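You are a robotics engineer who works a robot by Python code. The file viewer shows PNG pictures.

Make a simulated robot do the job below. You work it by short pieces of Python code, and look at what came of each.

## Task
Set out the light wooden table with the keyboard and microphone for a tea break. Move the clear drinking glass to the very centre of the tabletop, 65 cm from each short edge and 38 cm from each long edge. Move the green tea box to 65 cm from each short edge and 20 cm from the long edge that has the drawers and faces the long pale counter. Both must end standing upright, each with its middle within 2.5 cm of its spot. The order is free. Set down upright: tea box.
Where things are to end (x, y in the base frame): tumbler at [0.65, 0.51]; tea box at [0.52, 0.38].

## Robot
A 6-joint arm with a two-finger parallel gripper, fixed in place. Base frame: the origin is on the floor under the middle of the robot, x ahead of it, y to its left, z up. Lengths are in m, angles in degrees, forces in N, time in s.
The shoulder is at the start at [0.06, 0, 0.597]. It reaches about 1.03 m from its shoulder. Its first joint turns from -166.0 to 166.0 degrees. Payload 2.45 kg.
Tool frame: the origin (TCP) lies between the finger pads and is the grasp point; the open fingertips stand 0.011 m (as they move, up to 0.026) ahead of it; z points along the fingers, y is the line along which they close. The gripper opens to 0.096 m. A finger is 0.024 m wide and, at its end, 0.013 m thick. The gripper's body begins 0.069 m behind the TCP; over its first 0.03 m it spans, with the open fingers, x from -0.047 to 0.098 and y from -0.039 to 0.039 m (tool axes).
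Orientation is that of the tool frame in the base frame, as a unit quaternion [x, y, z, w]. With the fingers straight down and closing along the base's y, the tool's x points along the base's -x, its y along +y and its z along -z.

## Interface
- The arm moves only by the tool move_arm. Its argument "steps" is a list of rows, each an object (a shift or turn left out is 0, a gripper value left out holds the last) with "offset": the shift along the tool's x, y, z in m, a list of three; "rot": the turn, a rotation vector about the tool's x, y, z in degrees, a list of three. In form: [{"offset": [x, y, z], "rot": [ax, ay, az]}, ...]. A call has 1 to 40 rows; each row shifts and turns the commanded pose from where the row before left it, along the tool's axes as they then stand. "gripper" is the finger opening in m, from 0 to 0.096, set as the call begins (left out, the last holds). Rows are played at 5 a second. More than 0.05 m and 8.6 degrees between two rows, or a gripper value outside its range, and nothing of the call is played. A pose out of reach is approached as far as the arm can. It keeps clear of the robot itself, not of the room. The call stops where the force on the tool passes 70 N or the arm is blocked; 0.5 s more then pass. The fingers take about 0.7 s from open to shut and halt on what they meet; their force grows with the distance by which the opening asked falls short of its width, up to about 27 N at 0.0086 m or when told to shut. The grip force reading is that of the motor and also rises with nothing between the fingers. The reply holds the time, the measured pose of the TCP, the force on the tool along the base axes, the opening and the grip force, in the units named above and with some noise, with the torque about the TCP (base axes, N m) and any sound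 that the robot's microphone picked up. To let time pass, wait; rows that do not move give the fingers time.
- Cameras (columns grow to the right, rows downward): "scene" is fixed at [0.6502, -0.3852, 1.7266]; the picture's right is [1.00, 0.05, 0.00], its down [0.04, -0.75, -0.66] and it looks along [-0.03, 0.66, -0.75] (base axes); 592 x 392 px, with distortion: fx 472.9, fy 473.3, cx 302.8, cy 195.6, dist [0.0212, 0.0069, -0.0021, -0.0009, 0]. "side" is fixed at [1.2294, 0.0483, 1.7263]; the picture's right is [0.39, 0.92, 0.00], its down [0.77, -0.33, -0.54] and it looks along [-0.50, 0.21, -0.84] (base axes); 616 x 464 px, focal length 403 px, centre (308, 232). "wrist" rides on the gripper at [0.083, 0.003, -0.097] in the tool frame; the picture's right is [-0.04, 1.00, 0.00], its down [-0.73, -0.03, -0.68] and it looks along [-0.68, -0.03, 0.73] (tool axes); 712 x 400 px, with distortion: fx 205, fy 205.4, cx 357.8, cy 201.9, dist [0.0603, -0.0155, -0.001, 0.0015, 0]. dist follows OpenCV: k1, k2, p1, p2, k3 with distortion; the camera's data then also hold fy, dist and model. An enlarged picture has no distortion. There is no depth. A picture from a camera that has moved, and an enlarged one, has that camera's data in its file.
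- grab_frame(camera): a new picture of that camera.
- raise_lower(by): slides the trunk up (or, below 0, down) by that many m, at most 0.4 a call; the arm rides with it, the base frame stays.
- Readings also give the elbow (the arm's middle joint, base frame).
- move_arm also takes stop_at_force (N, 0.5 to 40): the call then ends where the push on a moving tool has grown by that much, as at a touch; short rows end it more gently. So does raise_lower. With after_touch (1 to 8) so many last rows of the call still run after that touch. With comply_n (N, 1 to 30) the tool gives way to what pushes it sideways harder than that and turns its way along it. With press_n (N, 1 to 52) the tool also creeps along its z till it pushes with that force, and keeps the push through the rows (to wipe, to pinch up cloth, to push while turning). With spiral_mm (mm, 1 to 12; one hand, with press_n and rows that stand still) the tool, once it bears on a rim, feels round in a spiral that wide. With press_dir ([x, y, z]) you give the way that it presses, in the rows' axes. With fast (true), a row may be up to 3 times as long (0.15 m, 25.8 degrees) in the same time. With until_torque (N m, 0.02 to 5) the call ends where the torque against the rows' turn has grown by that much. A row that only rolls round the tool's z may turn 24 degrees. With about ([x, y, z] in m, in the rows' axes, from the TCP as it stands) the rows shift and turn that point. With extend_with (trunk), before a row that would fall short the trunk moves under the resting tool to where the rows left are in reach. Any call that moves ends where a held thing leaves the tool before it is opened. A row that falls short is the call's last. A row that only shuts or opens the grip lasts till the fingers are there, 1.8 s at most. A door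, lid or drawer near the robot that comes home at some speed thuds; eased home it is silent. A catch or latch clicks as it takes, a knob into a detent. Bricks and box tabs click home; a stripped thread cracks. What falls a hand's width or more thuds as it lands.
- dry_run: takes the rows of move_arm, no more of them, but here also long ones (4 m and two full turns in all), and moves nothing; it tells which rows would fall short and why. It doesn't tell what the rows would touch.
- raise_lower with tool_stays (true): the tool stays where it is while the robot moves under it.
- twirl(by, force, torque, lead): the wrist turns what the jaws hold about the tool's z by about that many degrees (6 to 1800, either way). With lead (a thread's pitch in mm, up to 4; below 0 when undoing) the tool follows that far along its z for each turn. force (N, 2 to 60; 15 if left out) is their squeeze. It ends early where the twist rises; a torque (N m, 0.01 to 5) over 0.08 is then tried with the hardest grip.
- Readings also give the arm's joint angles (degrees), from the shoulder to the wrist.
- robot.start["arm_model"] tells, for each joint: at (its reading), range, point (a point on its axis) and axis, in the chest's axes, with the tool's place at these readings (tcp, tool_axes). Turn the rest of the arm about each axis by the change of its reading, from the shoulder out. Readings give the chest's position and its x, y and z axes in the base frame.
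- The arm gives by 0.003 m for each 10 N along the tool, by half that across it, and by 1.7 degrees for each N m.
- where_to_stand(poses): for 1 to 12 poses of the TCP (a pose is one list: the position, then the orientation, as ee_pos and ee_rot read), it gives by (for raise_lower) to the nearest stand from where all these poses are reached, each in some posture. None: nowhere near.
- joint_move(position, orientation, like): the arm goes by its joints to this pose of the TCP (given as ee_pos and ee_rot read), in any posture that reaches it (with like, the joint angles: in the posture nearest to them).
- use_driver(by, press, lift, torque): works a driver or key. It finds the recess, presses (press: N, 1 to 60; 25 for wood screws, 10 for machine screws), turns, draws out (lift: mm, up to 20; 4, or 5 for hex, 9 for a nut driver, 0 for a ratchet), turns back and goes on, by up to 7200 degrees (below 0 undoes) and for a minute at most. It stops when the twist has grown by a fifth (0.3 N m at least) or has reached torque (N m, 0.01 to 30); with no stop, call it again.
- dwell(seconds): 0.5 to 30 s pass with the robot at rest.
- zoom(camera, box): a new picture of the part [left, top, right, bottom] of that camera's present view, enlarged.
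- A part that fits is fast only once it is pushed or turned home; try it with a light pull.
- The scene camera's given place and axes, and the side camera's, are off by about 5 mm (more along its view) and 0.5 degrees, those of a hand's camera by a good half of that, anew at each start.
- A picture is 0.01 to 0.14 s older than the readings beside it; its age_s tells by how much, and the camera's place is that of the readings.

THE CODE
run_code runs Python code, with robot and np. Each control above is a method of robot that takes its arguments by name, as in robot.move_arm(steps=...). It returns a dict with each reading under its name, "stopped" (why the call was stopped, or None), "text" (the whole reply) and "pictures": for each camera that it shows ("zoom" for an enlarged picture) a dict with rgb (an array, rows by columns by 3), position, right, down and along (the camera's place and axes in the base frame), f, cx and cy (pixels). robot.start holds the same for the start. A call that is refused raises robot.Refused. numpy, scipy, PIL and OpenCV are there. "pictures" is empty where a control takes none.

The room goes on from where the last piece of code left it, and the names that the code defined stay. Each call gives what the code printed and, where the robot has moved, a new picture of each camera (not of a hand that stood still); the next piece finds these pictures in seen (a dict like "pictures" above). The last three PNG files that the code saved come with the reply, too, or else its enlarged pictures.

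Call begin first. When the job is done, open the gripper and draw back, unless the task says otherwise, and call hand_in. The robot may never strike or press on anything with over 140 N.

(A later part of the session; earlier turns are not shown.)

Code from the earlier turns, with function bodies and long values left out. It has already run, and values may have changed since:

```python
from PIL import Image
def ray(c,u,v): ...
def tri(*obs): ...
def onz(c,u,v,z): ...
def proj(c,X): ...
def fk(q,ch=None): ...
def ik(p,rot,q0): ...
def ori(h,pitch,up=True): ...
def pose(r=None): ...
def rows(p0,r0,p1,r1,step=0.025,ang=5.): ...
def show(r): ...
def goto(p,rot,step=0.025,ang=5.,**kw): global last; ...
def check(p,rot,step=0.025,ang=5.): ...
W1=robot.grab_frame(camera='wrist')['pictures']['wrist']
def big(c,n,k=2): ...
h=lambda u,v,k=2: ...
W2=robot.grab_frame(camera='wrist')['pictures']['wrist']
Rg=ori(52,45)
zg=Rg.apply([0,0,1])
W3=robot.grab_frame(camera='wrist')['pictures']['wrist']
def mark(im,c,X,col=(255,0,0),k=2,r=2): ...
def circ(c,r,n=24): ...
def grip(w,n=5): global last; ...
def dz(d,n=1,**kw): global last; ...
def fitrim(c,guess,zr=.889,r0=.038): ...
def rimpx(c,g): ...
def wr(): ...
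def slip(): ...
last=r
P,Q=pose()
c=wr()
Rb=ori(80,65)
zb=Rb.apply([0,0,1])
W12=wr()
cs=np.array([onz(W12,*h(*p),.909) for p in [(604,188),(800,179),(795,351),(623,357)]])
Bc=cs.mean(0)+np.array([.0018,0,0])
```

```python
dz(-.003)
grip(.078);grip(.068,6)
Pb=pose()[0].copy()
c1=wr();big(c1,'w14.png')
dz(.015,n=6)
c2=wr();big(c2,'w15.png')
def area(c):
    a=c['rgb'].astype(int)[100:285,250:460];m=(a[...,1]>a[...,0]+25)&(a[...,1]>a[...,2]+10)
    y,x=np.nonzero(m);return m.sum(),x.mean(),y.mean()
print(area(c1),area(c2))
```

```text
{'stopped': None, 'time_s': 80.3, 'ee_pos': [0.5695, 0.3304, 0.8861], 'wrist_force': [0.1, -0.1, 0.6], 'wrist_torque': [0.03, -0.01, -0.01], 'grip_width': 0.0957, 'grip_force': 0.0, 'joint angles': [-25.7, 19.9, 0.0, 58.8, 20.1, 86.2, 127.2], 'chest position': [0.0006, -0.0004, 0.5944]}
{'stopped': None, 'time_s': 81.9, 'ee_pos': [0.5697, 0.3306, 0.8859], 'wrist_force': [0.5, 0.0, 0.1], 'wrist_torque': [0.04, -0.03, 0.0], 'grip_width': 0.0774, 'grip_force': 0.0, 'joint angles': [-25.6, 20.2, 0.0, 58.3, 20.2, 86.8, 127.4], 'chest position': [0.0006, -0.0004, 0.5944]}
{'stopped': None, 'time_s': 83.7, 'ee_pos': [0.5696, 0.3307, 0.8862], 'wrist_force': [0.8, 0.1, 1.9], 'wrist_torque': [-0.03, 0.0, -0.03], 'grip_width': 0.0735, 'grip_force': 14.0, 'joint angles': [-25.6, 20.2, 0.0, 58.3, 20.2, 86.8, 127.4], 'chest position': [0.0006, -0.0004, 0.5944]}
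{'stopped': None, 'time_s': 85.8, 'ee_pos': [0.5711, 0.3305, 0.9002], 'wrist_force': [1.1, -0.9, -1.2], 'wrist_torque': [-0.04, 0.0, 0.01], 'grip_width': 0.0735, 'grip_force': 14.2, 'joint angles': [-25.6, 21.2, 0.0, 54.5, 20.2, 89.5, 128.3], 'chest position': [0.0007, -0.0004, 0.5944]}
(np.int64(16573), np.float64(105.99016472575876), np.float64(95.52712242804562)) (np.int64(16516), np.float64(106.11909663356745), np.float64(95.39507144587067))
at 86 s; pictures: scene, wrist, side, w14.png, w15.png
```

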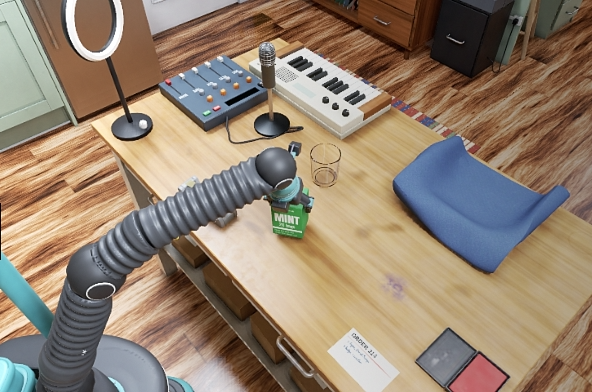

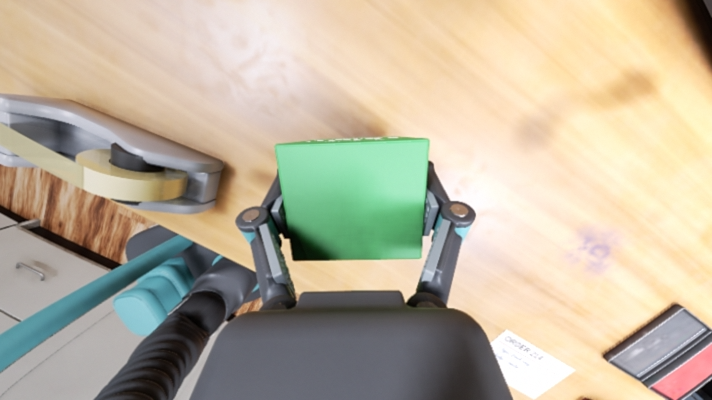

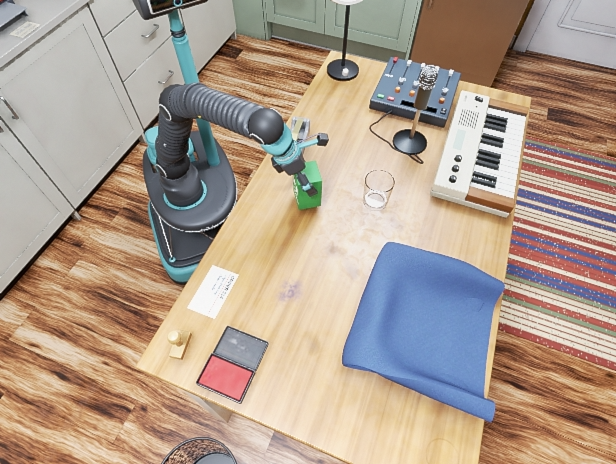

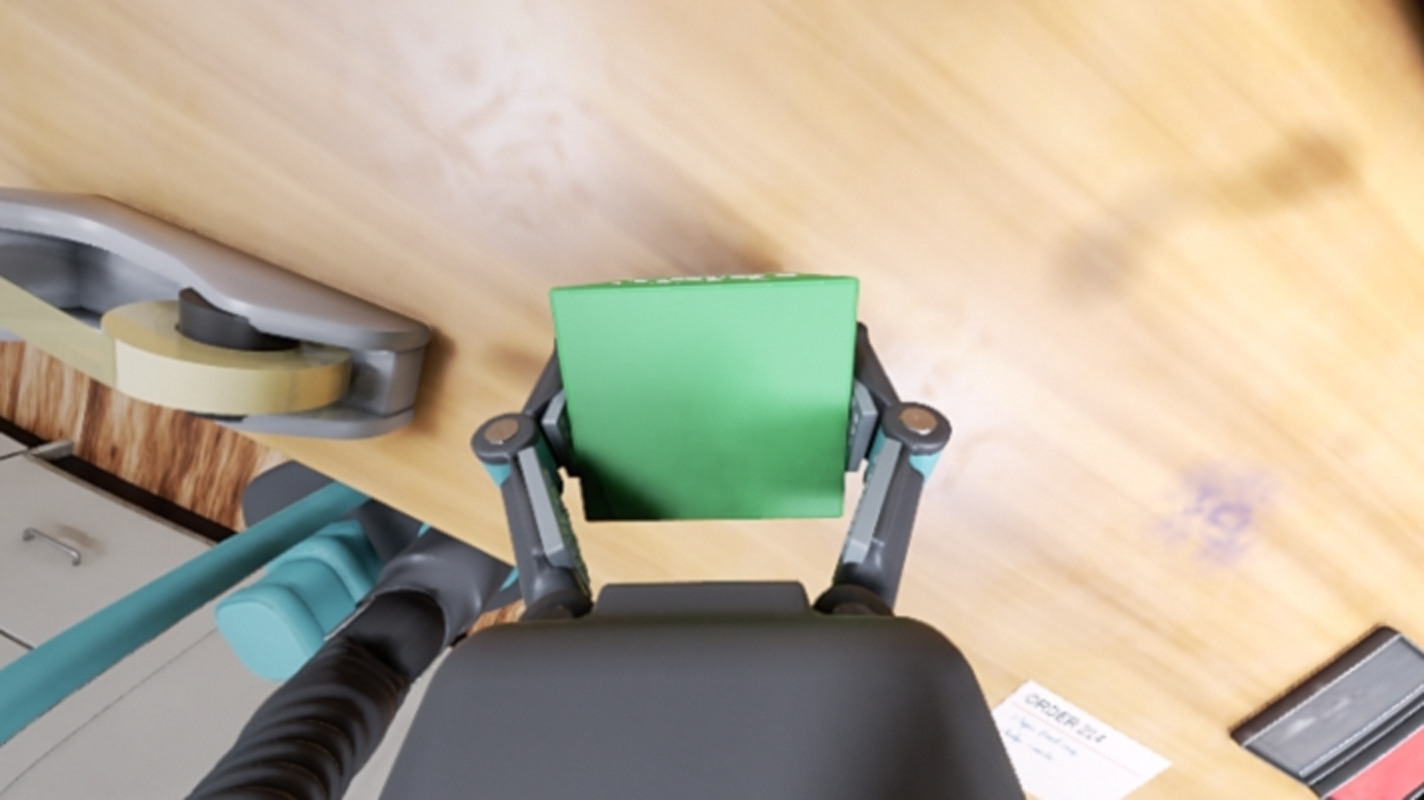

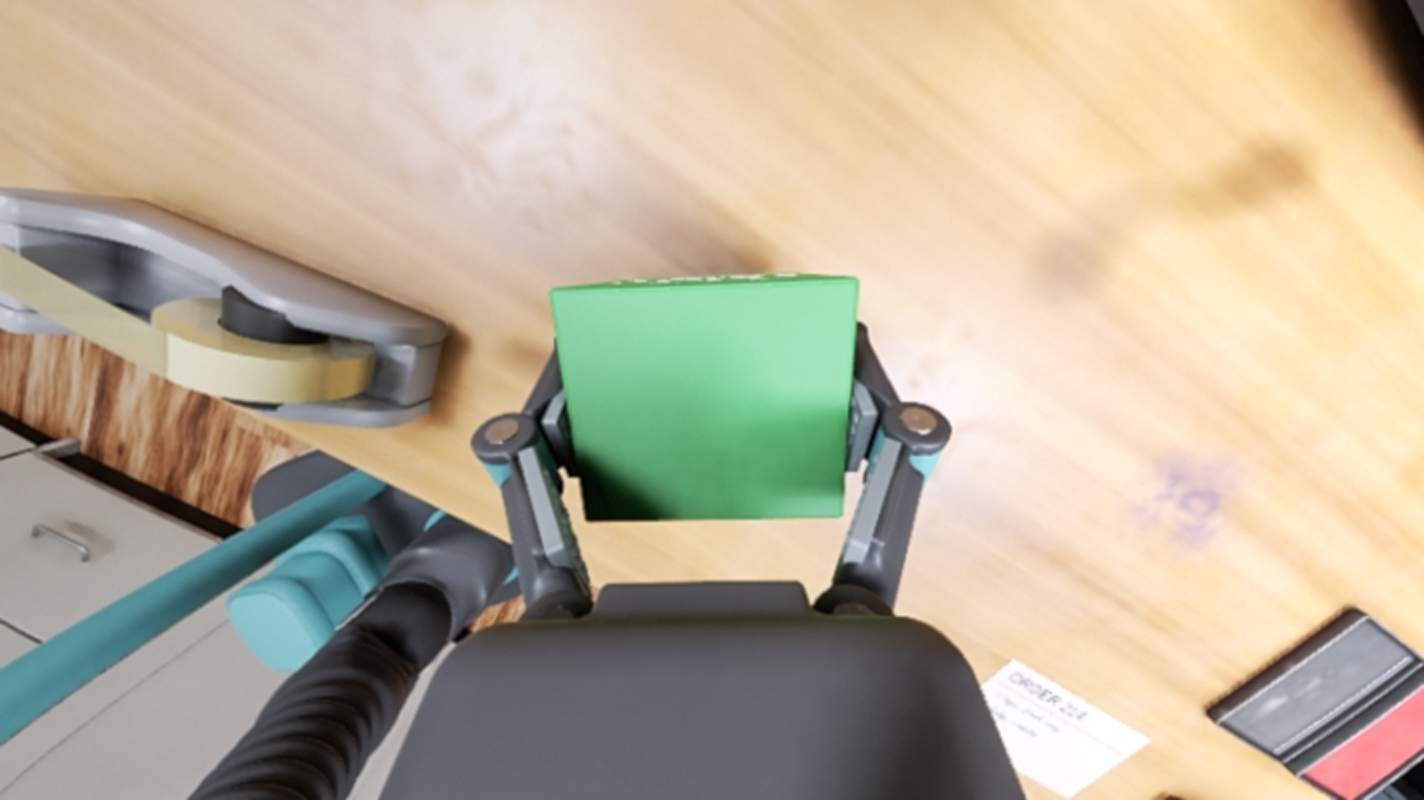

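```python
goto([.570,.3307,.915],Rb,step=.005)
goto([.522,.383,.915],Rb,step=.006)
print(area(wr()))
goto([.522,.383,.891],Rb,step=.004,stop_at_force=5)
for i in range(7):
    dz(-.0015)
    if last['wrist_force'][2]>1.2:break
r=robot.dwell(seconds=0.8);show(r);last=r
print(area(wr()))
z=robot.zoom(camera='side',box=[255,115,365,205]);Image.fromarray(z['pictures']['zoom']['rgb']).save('s16.png')
```

```text
{'stopped': None, 'time_s': 86.8, 'ee_pos': [0.5704, 0.3305, 0.9164], 'wrist_force': [0.1, -0.3, -0.1], 'wrist_torque': [0.01, 0.02, -0.02], 'grip_width': 0.0735, 'grip_force': 14.6, 'joint angles': [-25.8, 21.8, 0.0, 51.1, 19.9, 91.6, 129.2], 'chest position': [0.0007, -0.0004, 0.5944]}
  err [ 0.0004 -0.0002  0.0014] [-0.07 -0.09 -0.08]
{'stopped': None, 'time_s': 89.5, 'ee_pos': [0.5212, 0.3828, 0.914], 'wrist_force': [-0.4, 0.5, -0.3], 'wrist_torque': [-0.01, 0.01, 0.01], 'grip_width': 0.0735, 'grip_force': 14.3, 'joint angles': [-33.2, 18.7, 0.0, 56.3, 17.8, 87.4, 135.3], 'chest position': [0.0006, -0.0003, 0.5944]}
  err [-0.0008 -0.0002 -0.001 ] [-0.07 -0.09 -0.08]
(np.int64(16557), np.float64(106.0219846590566), np.float64(95.59116989792837))
{'stopped': None, 'time_s': 91.2, 'ee_pos': [0.5205, 0.3822, 0.8922], 'wrist_force': [-0.8, 0.6, -0.3], 'wrist_torque': [0.01, 0.0, 0.01], 'grip_width': 0.0735, 'grip_force': 14.3, 'joint angles': [-33.2, 17.3, 0.0, 61.8, 18.0, 83.5, 134.0], 'chest position': [0.0007, -0.0003, 0.5944]}
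  err [-0.0015 -0.0008  0.0012] [-0.07 -0.09 -0.08]
{'stopped': None, 'time_s': 92.3, 'ee_pos': [0.5228, 0.3834, 0.892], 'wrist_force': [-0.4, -0.7, -0.2], 'wrist_torque': [-0.02, -0.02, -0.04], 'grip_width': 0.0735, 'grip_force': 13.8, 'joint angles': [-33.2, 17.2, 0.0, 62.1, 18.0, 83.3, 134.0], 'chest position': [0.0006, -0.0003, 0.5944]}
{'stopped': None, 'time_s': 93.4, 'ee_pos': [0.5213, 0.3827, 0.8896], 'wrist_force': [-0.1, 0.8, -0.5], 'wrist_torque': [-0.01, 0.03, 0.02], 'grip_width': 0.0735, 'grip_force': 14.8, 'joint angles': [-33.1, 17.1, 0.0, 62.4, 18.0, 83.0, 133.8], 'chest position': [0.0006, -0.0003, 0.5944]}
{'stopped': None, 'time_s': 94.5, 'ee_pos': [0.5223, 0.3831, 0.8872], 'wrist_force': [-0.1, 0.9, -0.2], 'wrist_torque': [0.02, -0.02, 0.0], 'grip_width': 0.0735, 'grip_force': 14.1, 'joint angles': [-33.1, 17.1, 0.0, 62.7, 18.0, 82.8, 133.8], 'chest position': [0.0006, -0.0003, 0.5944]}
{'stopped': None, 'time_s': 95.6, 'ee_pos': [0.5221, 0.3825, 0.8873], 'wrist_force': [1.0, -1.4, 2.3], 'wrist_torque': [-0.07, 0.09, 0.03], 'grip_width': 0.0735, 'grip_force': 14.3, 'joint angles': [-33.1, 17.1, 0.0, 62.8, 18.0, 82.8, 133.7], 'chest position': [0.0006, -0.0004, 0.5944]}
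{'stopped': None, 'time_s': 96.4, 'ee_pos': [0.522, 0.3825, 0.8873], 'wrist_force': [0.9, -0.4, 2.5], 'wrist_torque': [0.0, 0.09, 0.02], 'grip_width': 0.0735, 'grip_force': 14.7, 'joint angles': [-33.1, 17.1, 0.0, 62.8, 18.1, 82.8, 133.7], 'chest position': [0.0006, -0.0004, 0.5944]}
(np.int64(16619), np.float64(105.88717732715567), np.float64(95.69312232986341))
at 96 s; pictures: scene, wrist, side, s16.png
```

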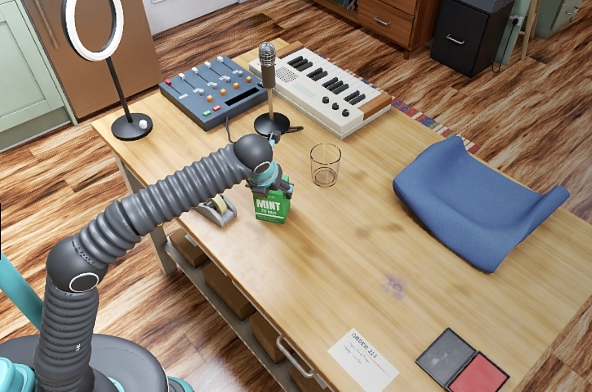

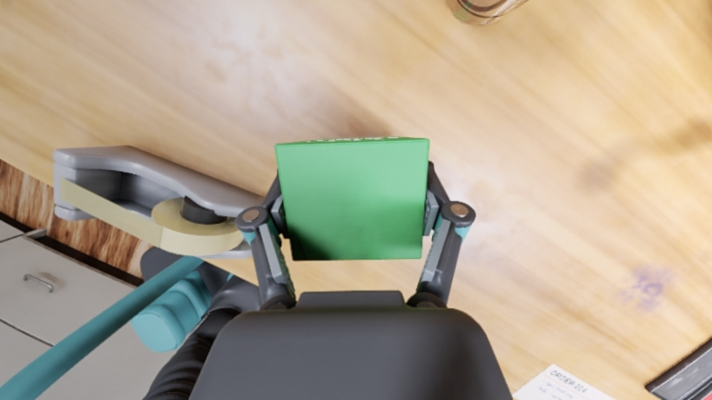

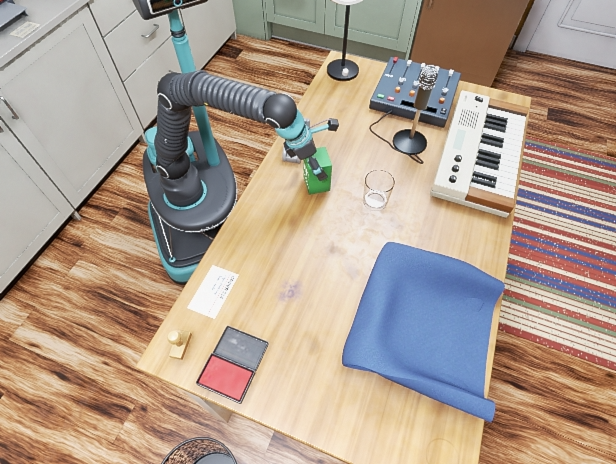

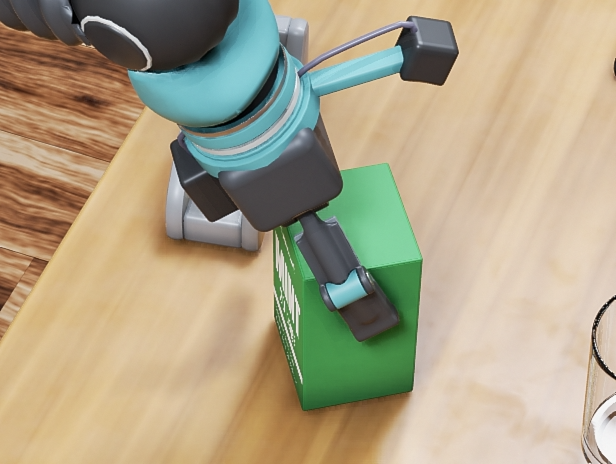

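```python
grip(.080);grip(.096)
P,Q=pose()
goto(P-0.09*zb,Rb,step=.01)
goto([.50,.33,1.01],ori(65,50),step=.015,ang=4)
W17=wr();big(W17,'w17.png')
print('glass',fitrim(W17,[.65,.511]))
```

```text
{'stopped': None, 'time_s': 98.0, 'ee_pos': [0.5218, 0.382, 0.8864], 'wrist_force': [-0.9, 0.1, 0.4], 'wrist_torque': [0.0, -0.01, 0.01], 'grip_width': 0.0801, 'grip_force': 0.0, 'joint angles': [-33.1, 17.0, 0.0, 63.0, 18.0, 82.6, 133.7], 'chest position': [0.0006, -0.0004, 0.5944]}
{'stopped': None, 'time_s': 99.6, 'ee_pos': [0.5218, 0.3822, 0.8862], 'wrist_force': [0.6, 0.2, 0.5], 'wrist_torque': [0.02, 0.05, -0.02], 'grip_width': 0.0961, 'grip_force': 0.1, 'joint angles': [-33.1, 17.1, 0.0, 63.0, 18.0, 82.6, 133.7], 'chest position': [0.0006, -0.0004, 0.5944]}
{'stopped': None, 'time_s': 101.8, 'ee_pos': [0.5144, 0.3454, 0.9671], 'wrist_force': [-0.3, 0.2, 0.0], 'wrist_torque': [0.02, 0.0, 0.0], 'grip_width': 0.0961, 'grip_force': 0.0, 'joint angles': [-29.9, 18.6, 0.0, 47.6, 19.1, 96.9, 134.7], 'chest position': [0.0006, -0.0003, 0.5944]}
  err [-0.0008  0.0007 -0.0007] [0.02 0.07 0.29]
{'stopped': None, 'time_s': 103.5, 'ee_pos': [0.5012, 0.33, 1.0091], 'wrist_force': [-0.6, -0.1, 0.1], 'wrist_torque': [-0.04, 0.02, 0.01], 'grip_width': 0.0961, 'grip_force': 0.1, 'joint angles': [-27.9, 6.2, 0.0, 62.8, 23.3, 78.0, 144.8], 'chest position': [0.0006, -0.0004, 0.5944]}
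  err [ 0.0012  0.     -0.0009] [ 0.03 -0.2  -0.02]
glass [0.648  0.5072 0.0336]
at 103 s; pictures: scene, wrist, side, w17.png
```

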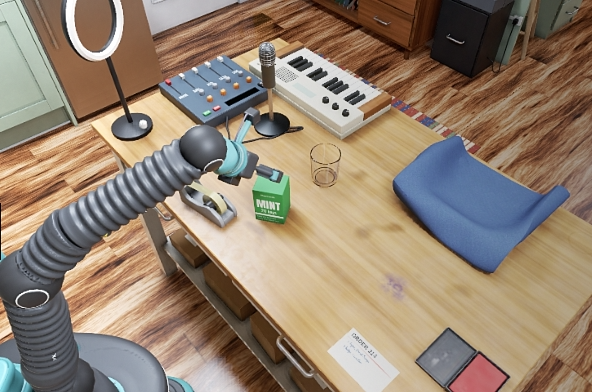

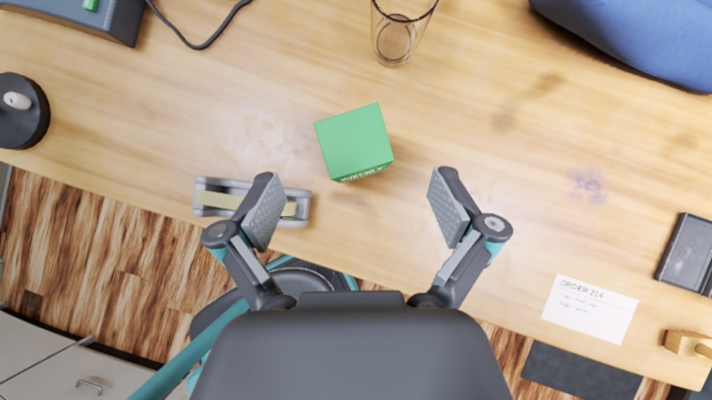

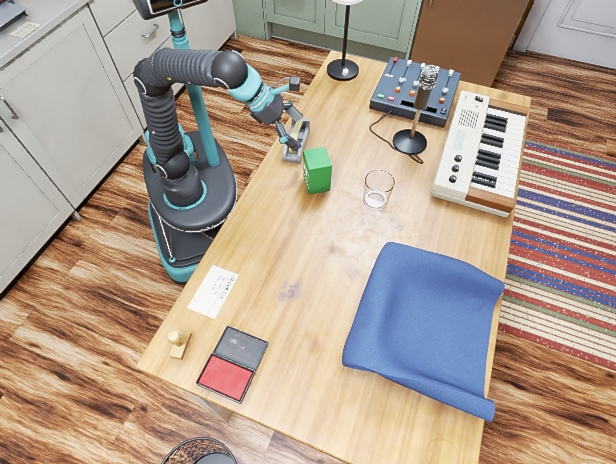

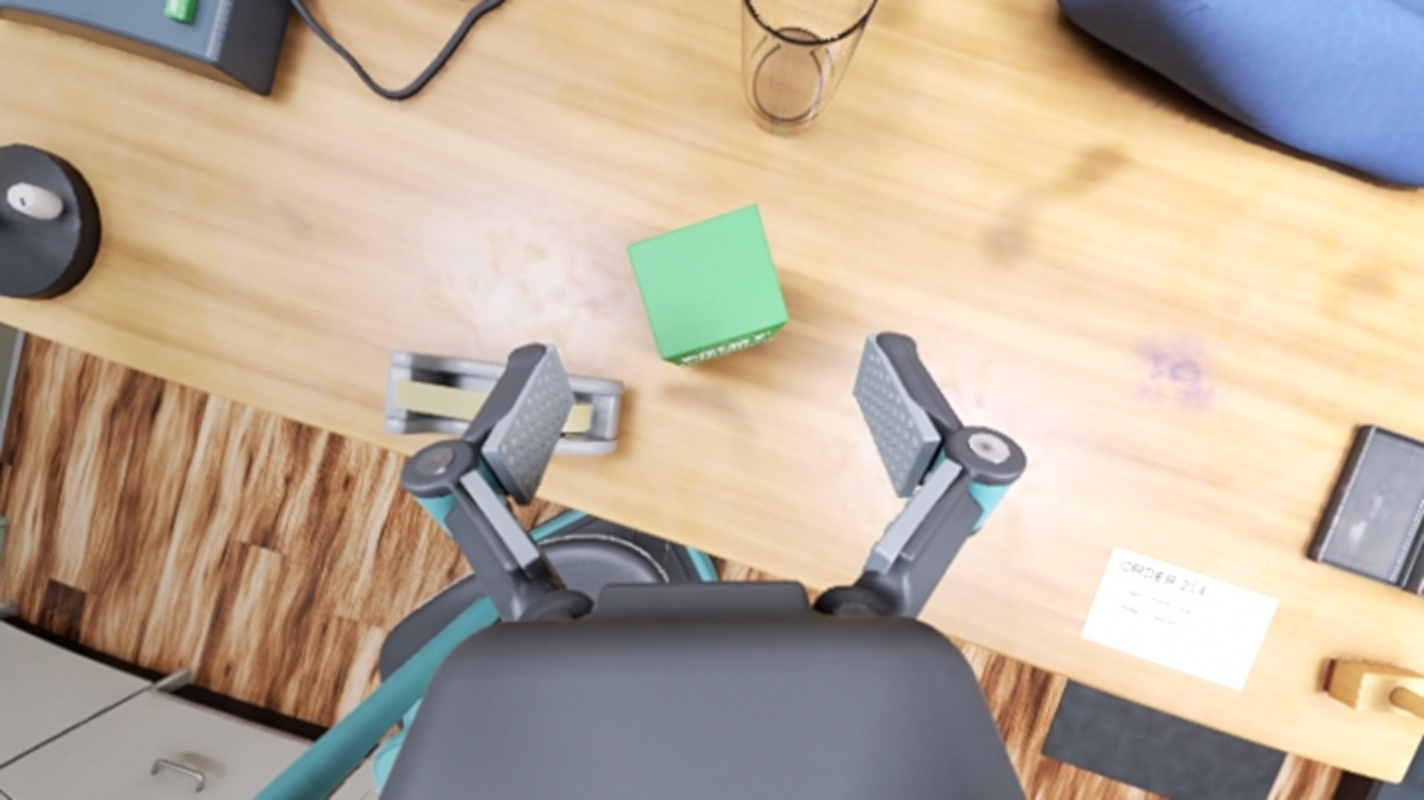

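```python
bc=np.array([onz(W17,*h(*p),.907) for p in [(627,246),(757,204),(789,320),(662,360)]]).mean(0)
gc=onz(W17,*h(789,82),.801)
c0=onz(W17,*h(1401,783),.795);e=onz(W17,*h(400,452),.795)
u=(e-c0)/np.linalg.norm(e-c0);v=np.array([u[1],-u[0],0])
for n,p in (('box',bc),('glass',gc)): print(n,p,'from short edge',(p-c0)@u,'from drawer edge',(p-c0)@v)
goto([.33,.2,1.04],ori(70,60),step=.02,ang=4)
robot.dwell(seconds=1.5)
for n,cam,box in (('f1','scene',[230,125,370,235]),('f2','side',[280,130,420,230])):
    Image.fromarray(robot.zoom(camera=cam,box=box)['pictures']['zoom']['rgb']).save(n+'.png')
```

```text
box [0.5199 0.3842 0.907 ] from short edge 0.6508068244025051 from drawer edge 0.1879154621950781
glass [0.65   0.5143 0.801 ] from short edge 0.6508392597589004 from drawer edge 0.371914702930694
{'stopped': None, 'time_s': 106.2, 'ee_pos': [0.3282, 0.1985, 1.0409], 'wrist_force': [-0.1, 0.0, -0.5], 'wrist_torque': [0.01, 0.01, -0.01], 'grip_width': 0.0961, 'grip_force': 0.1, 'joint angles': [-22.3, -14.5, 0.0, 74.8, 22.0, 97.8, 139.5], 'chest position': [0.0006, -0.0004, 0.5944]}
  err [-0.0018 -0.0015  0.0009] [0.05 0.03 0.03]
at 108 s; pictures: scene, wrist, side, f1.png, f2.png
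```

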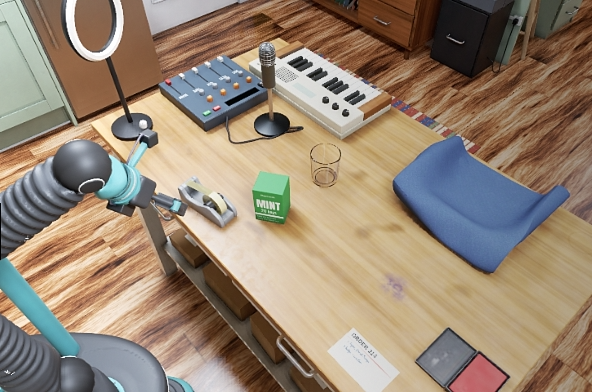

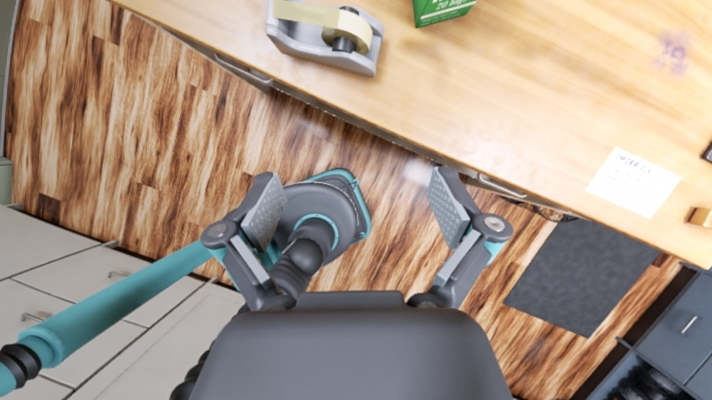

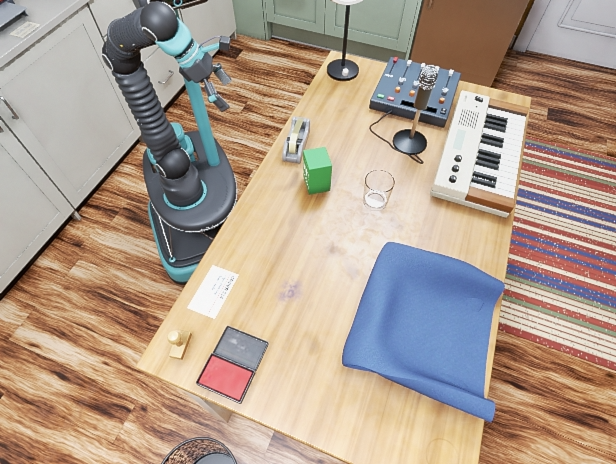

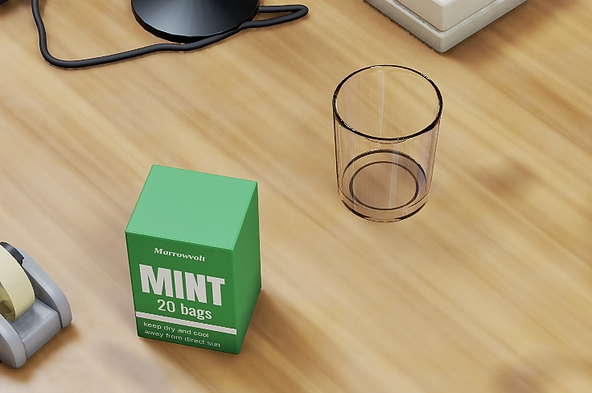

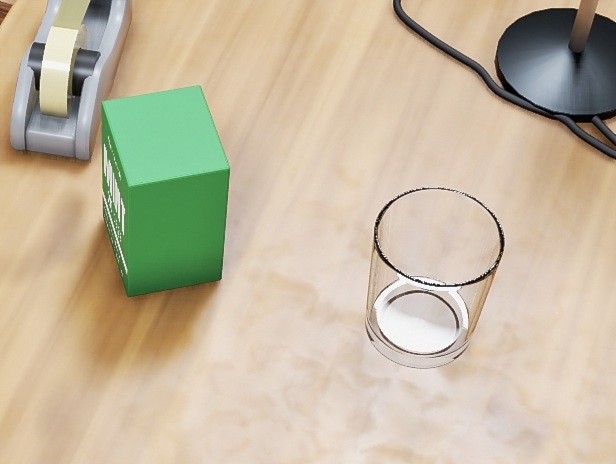

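Request:
hand_in()

```text
Handed in.
```

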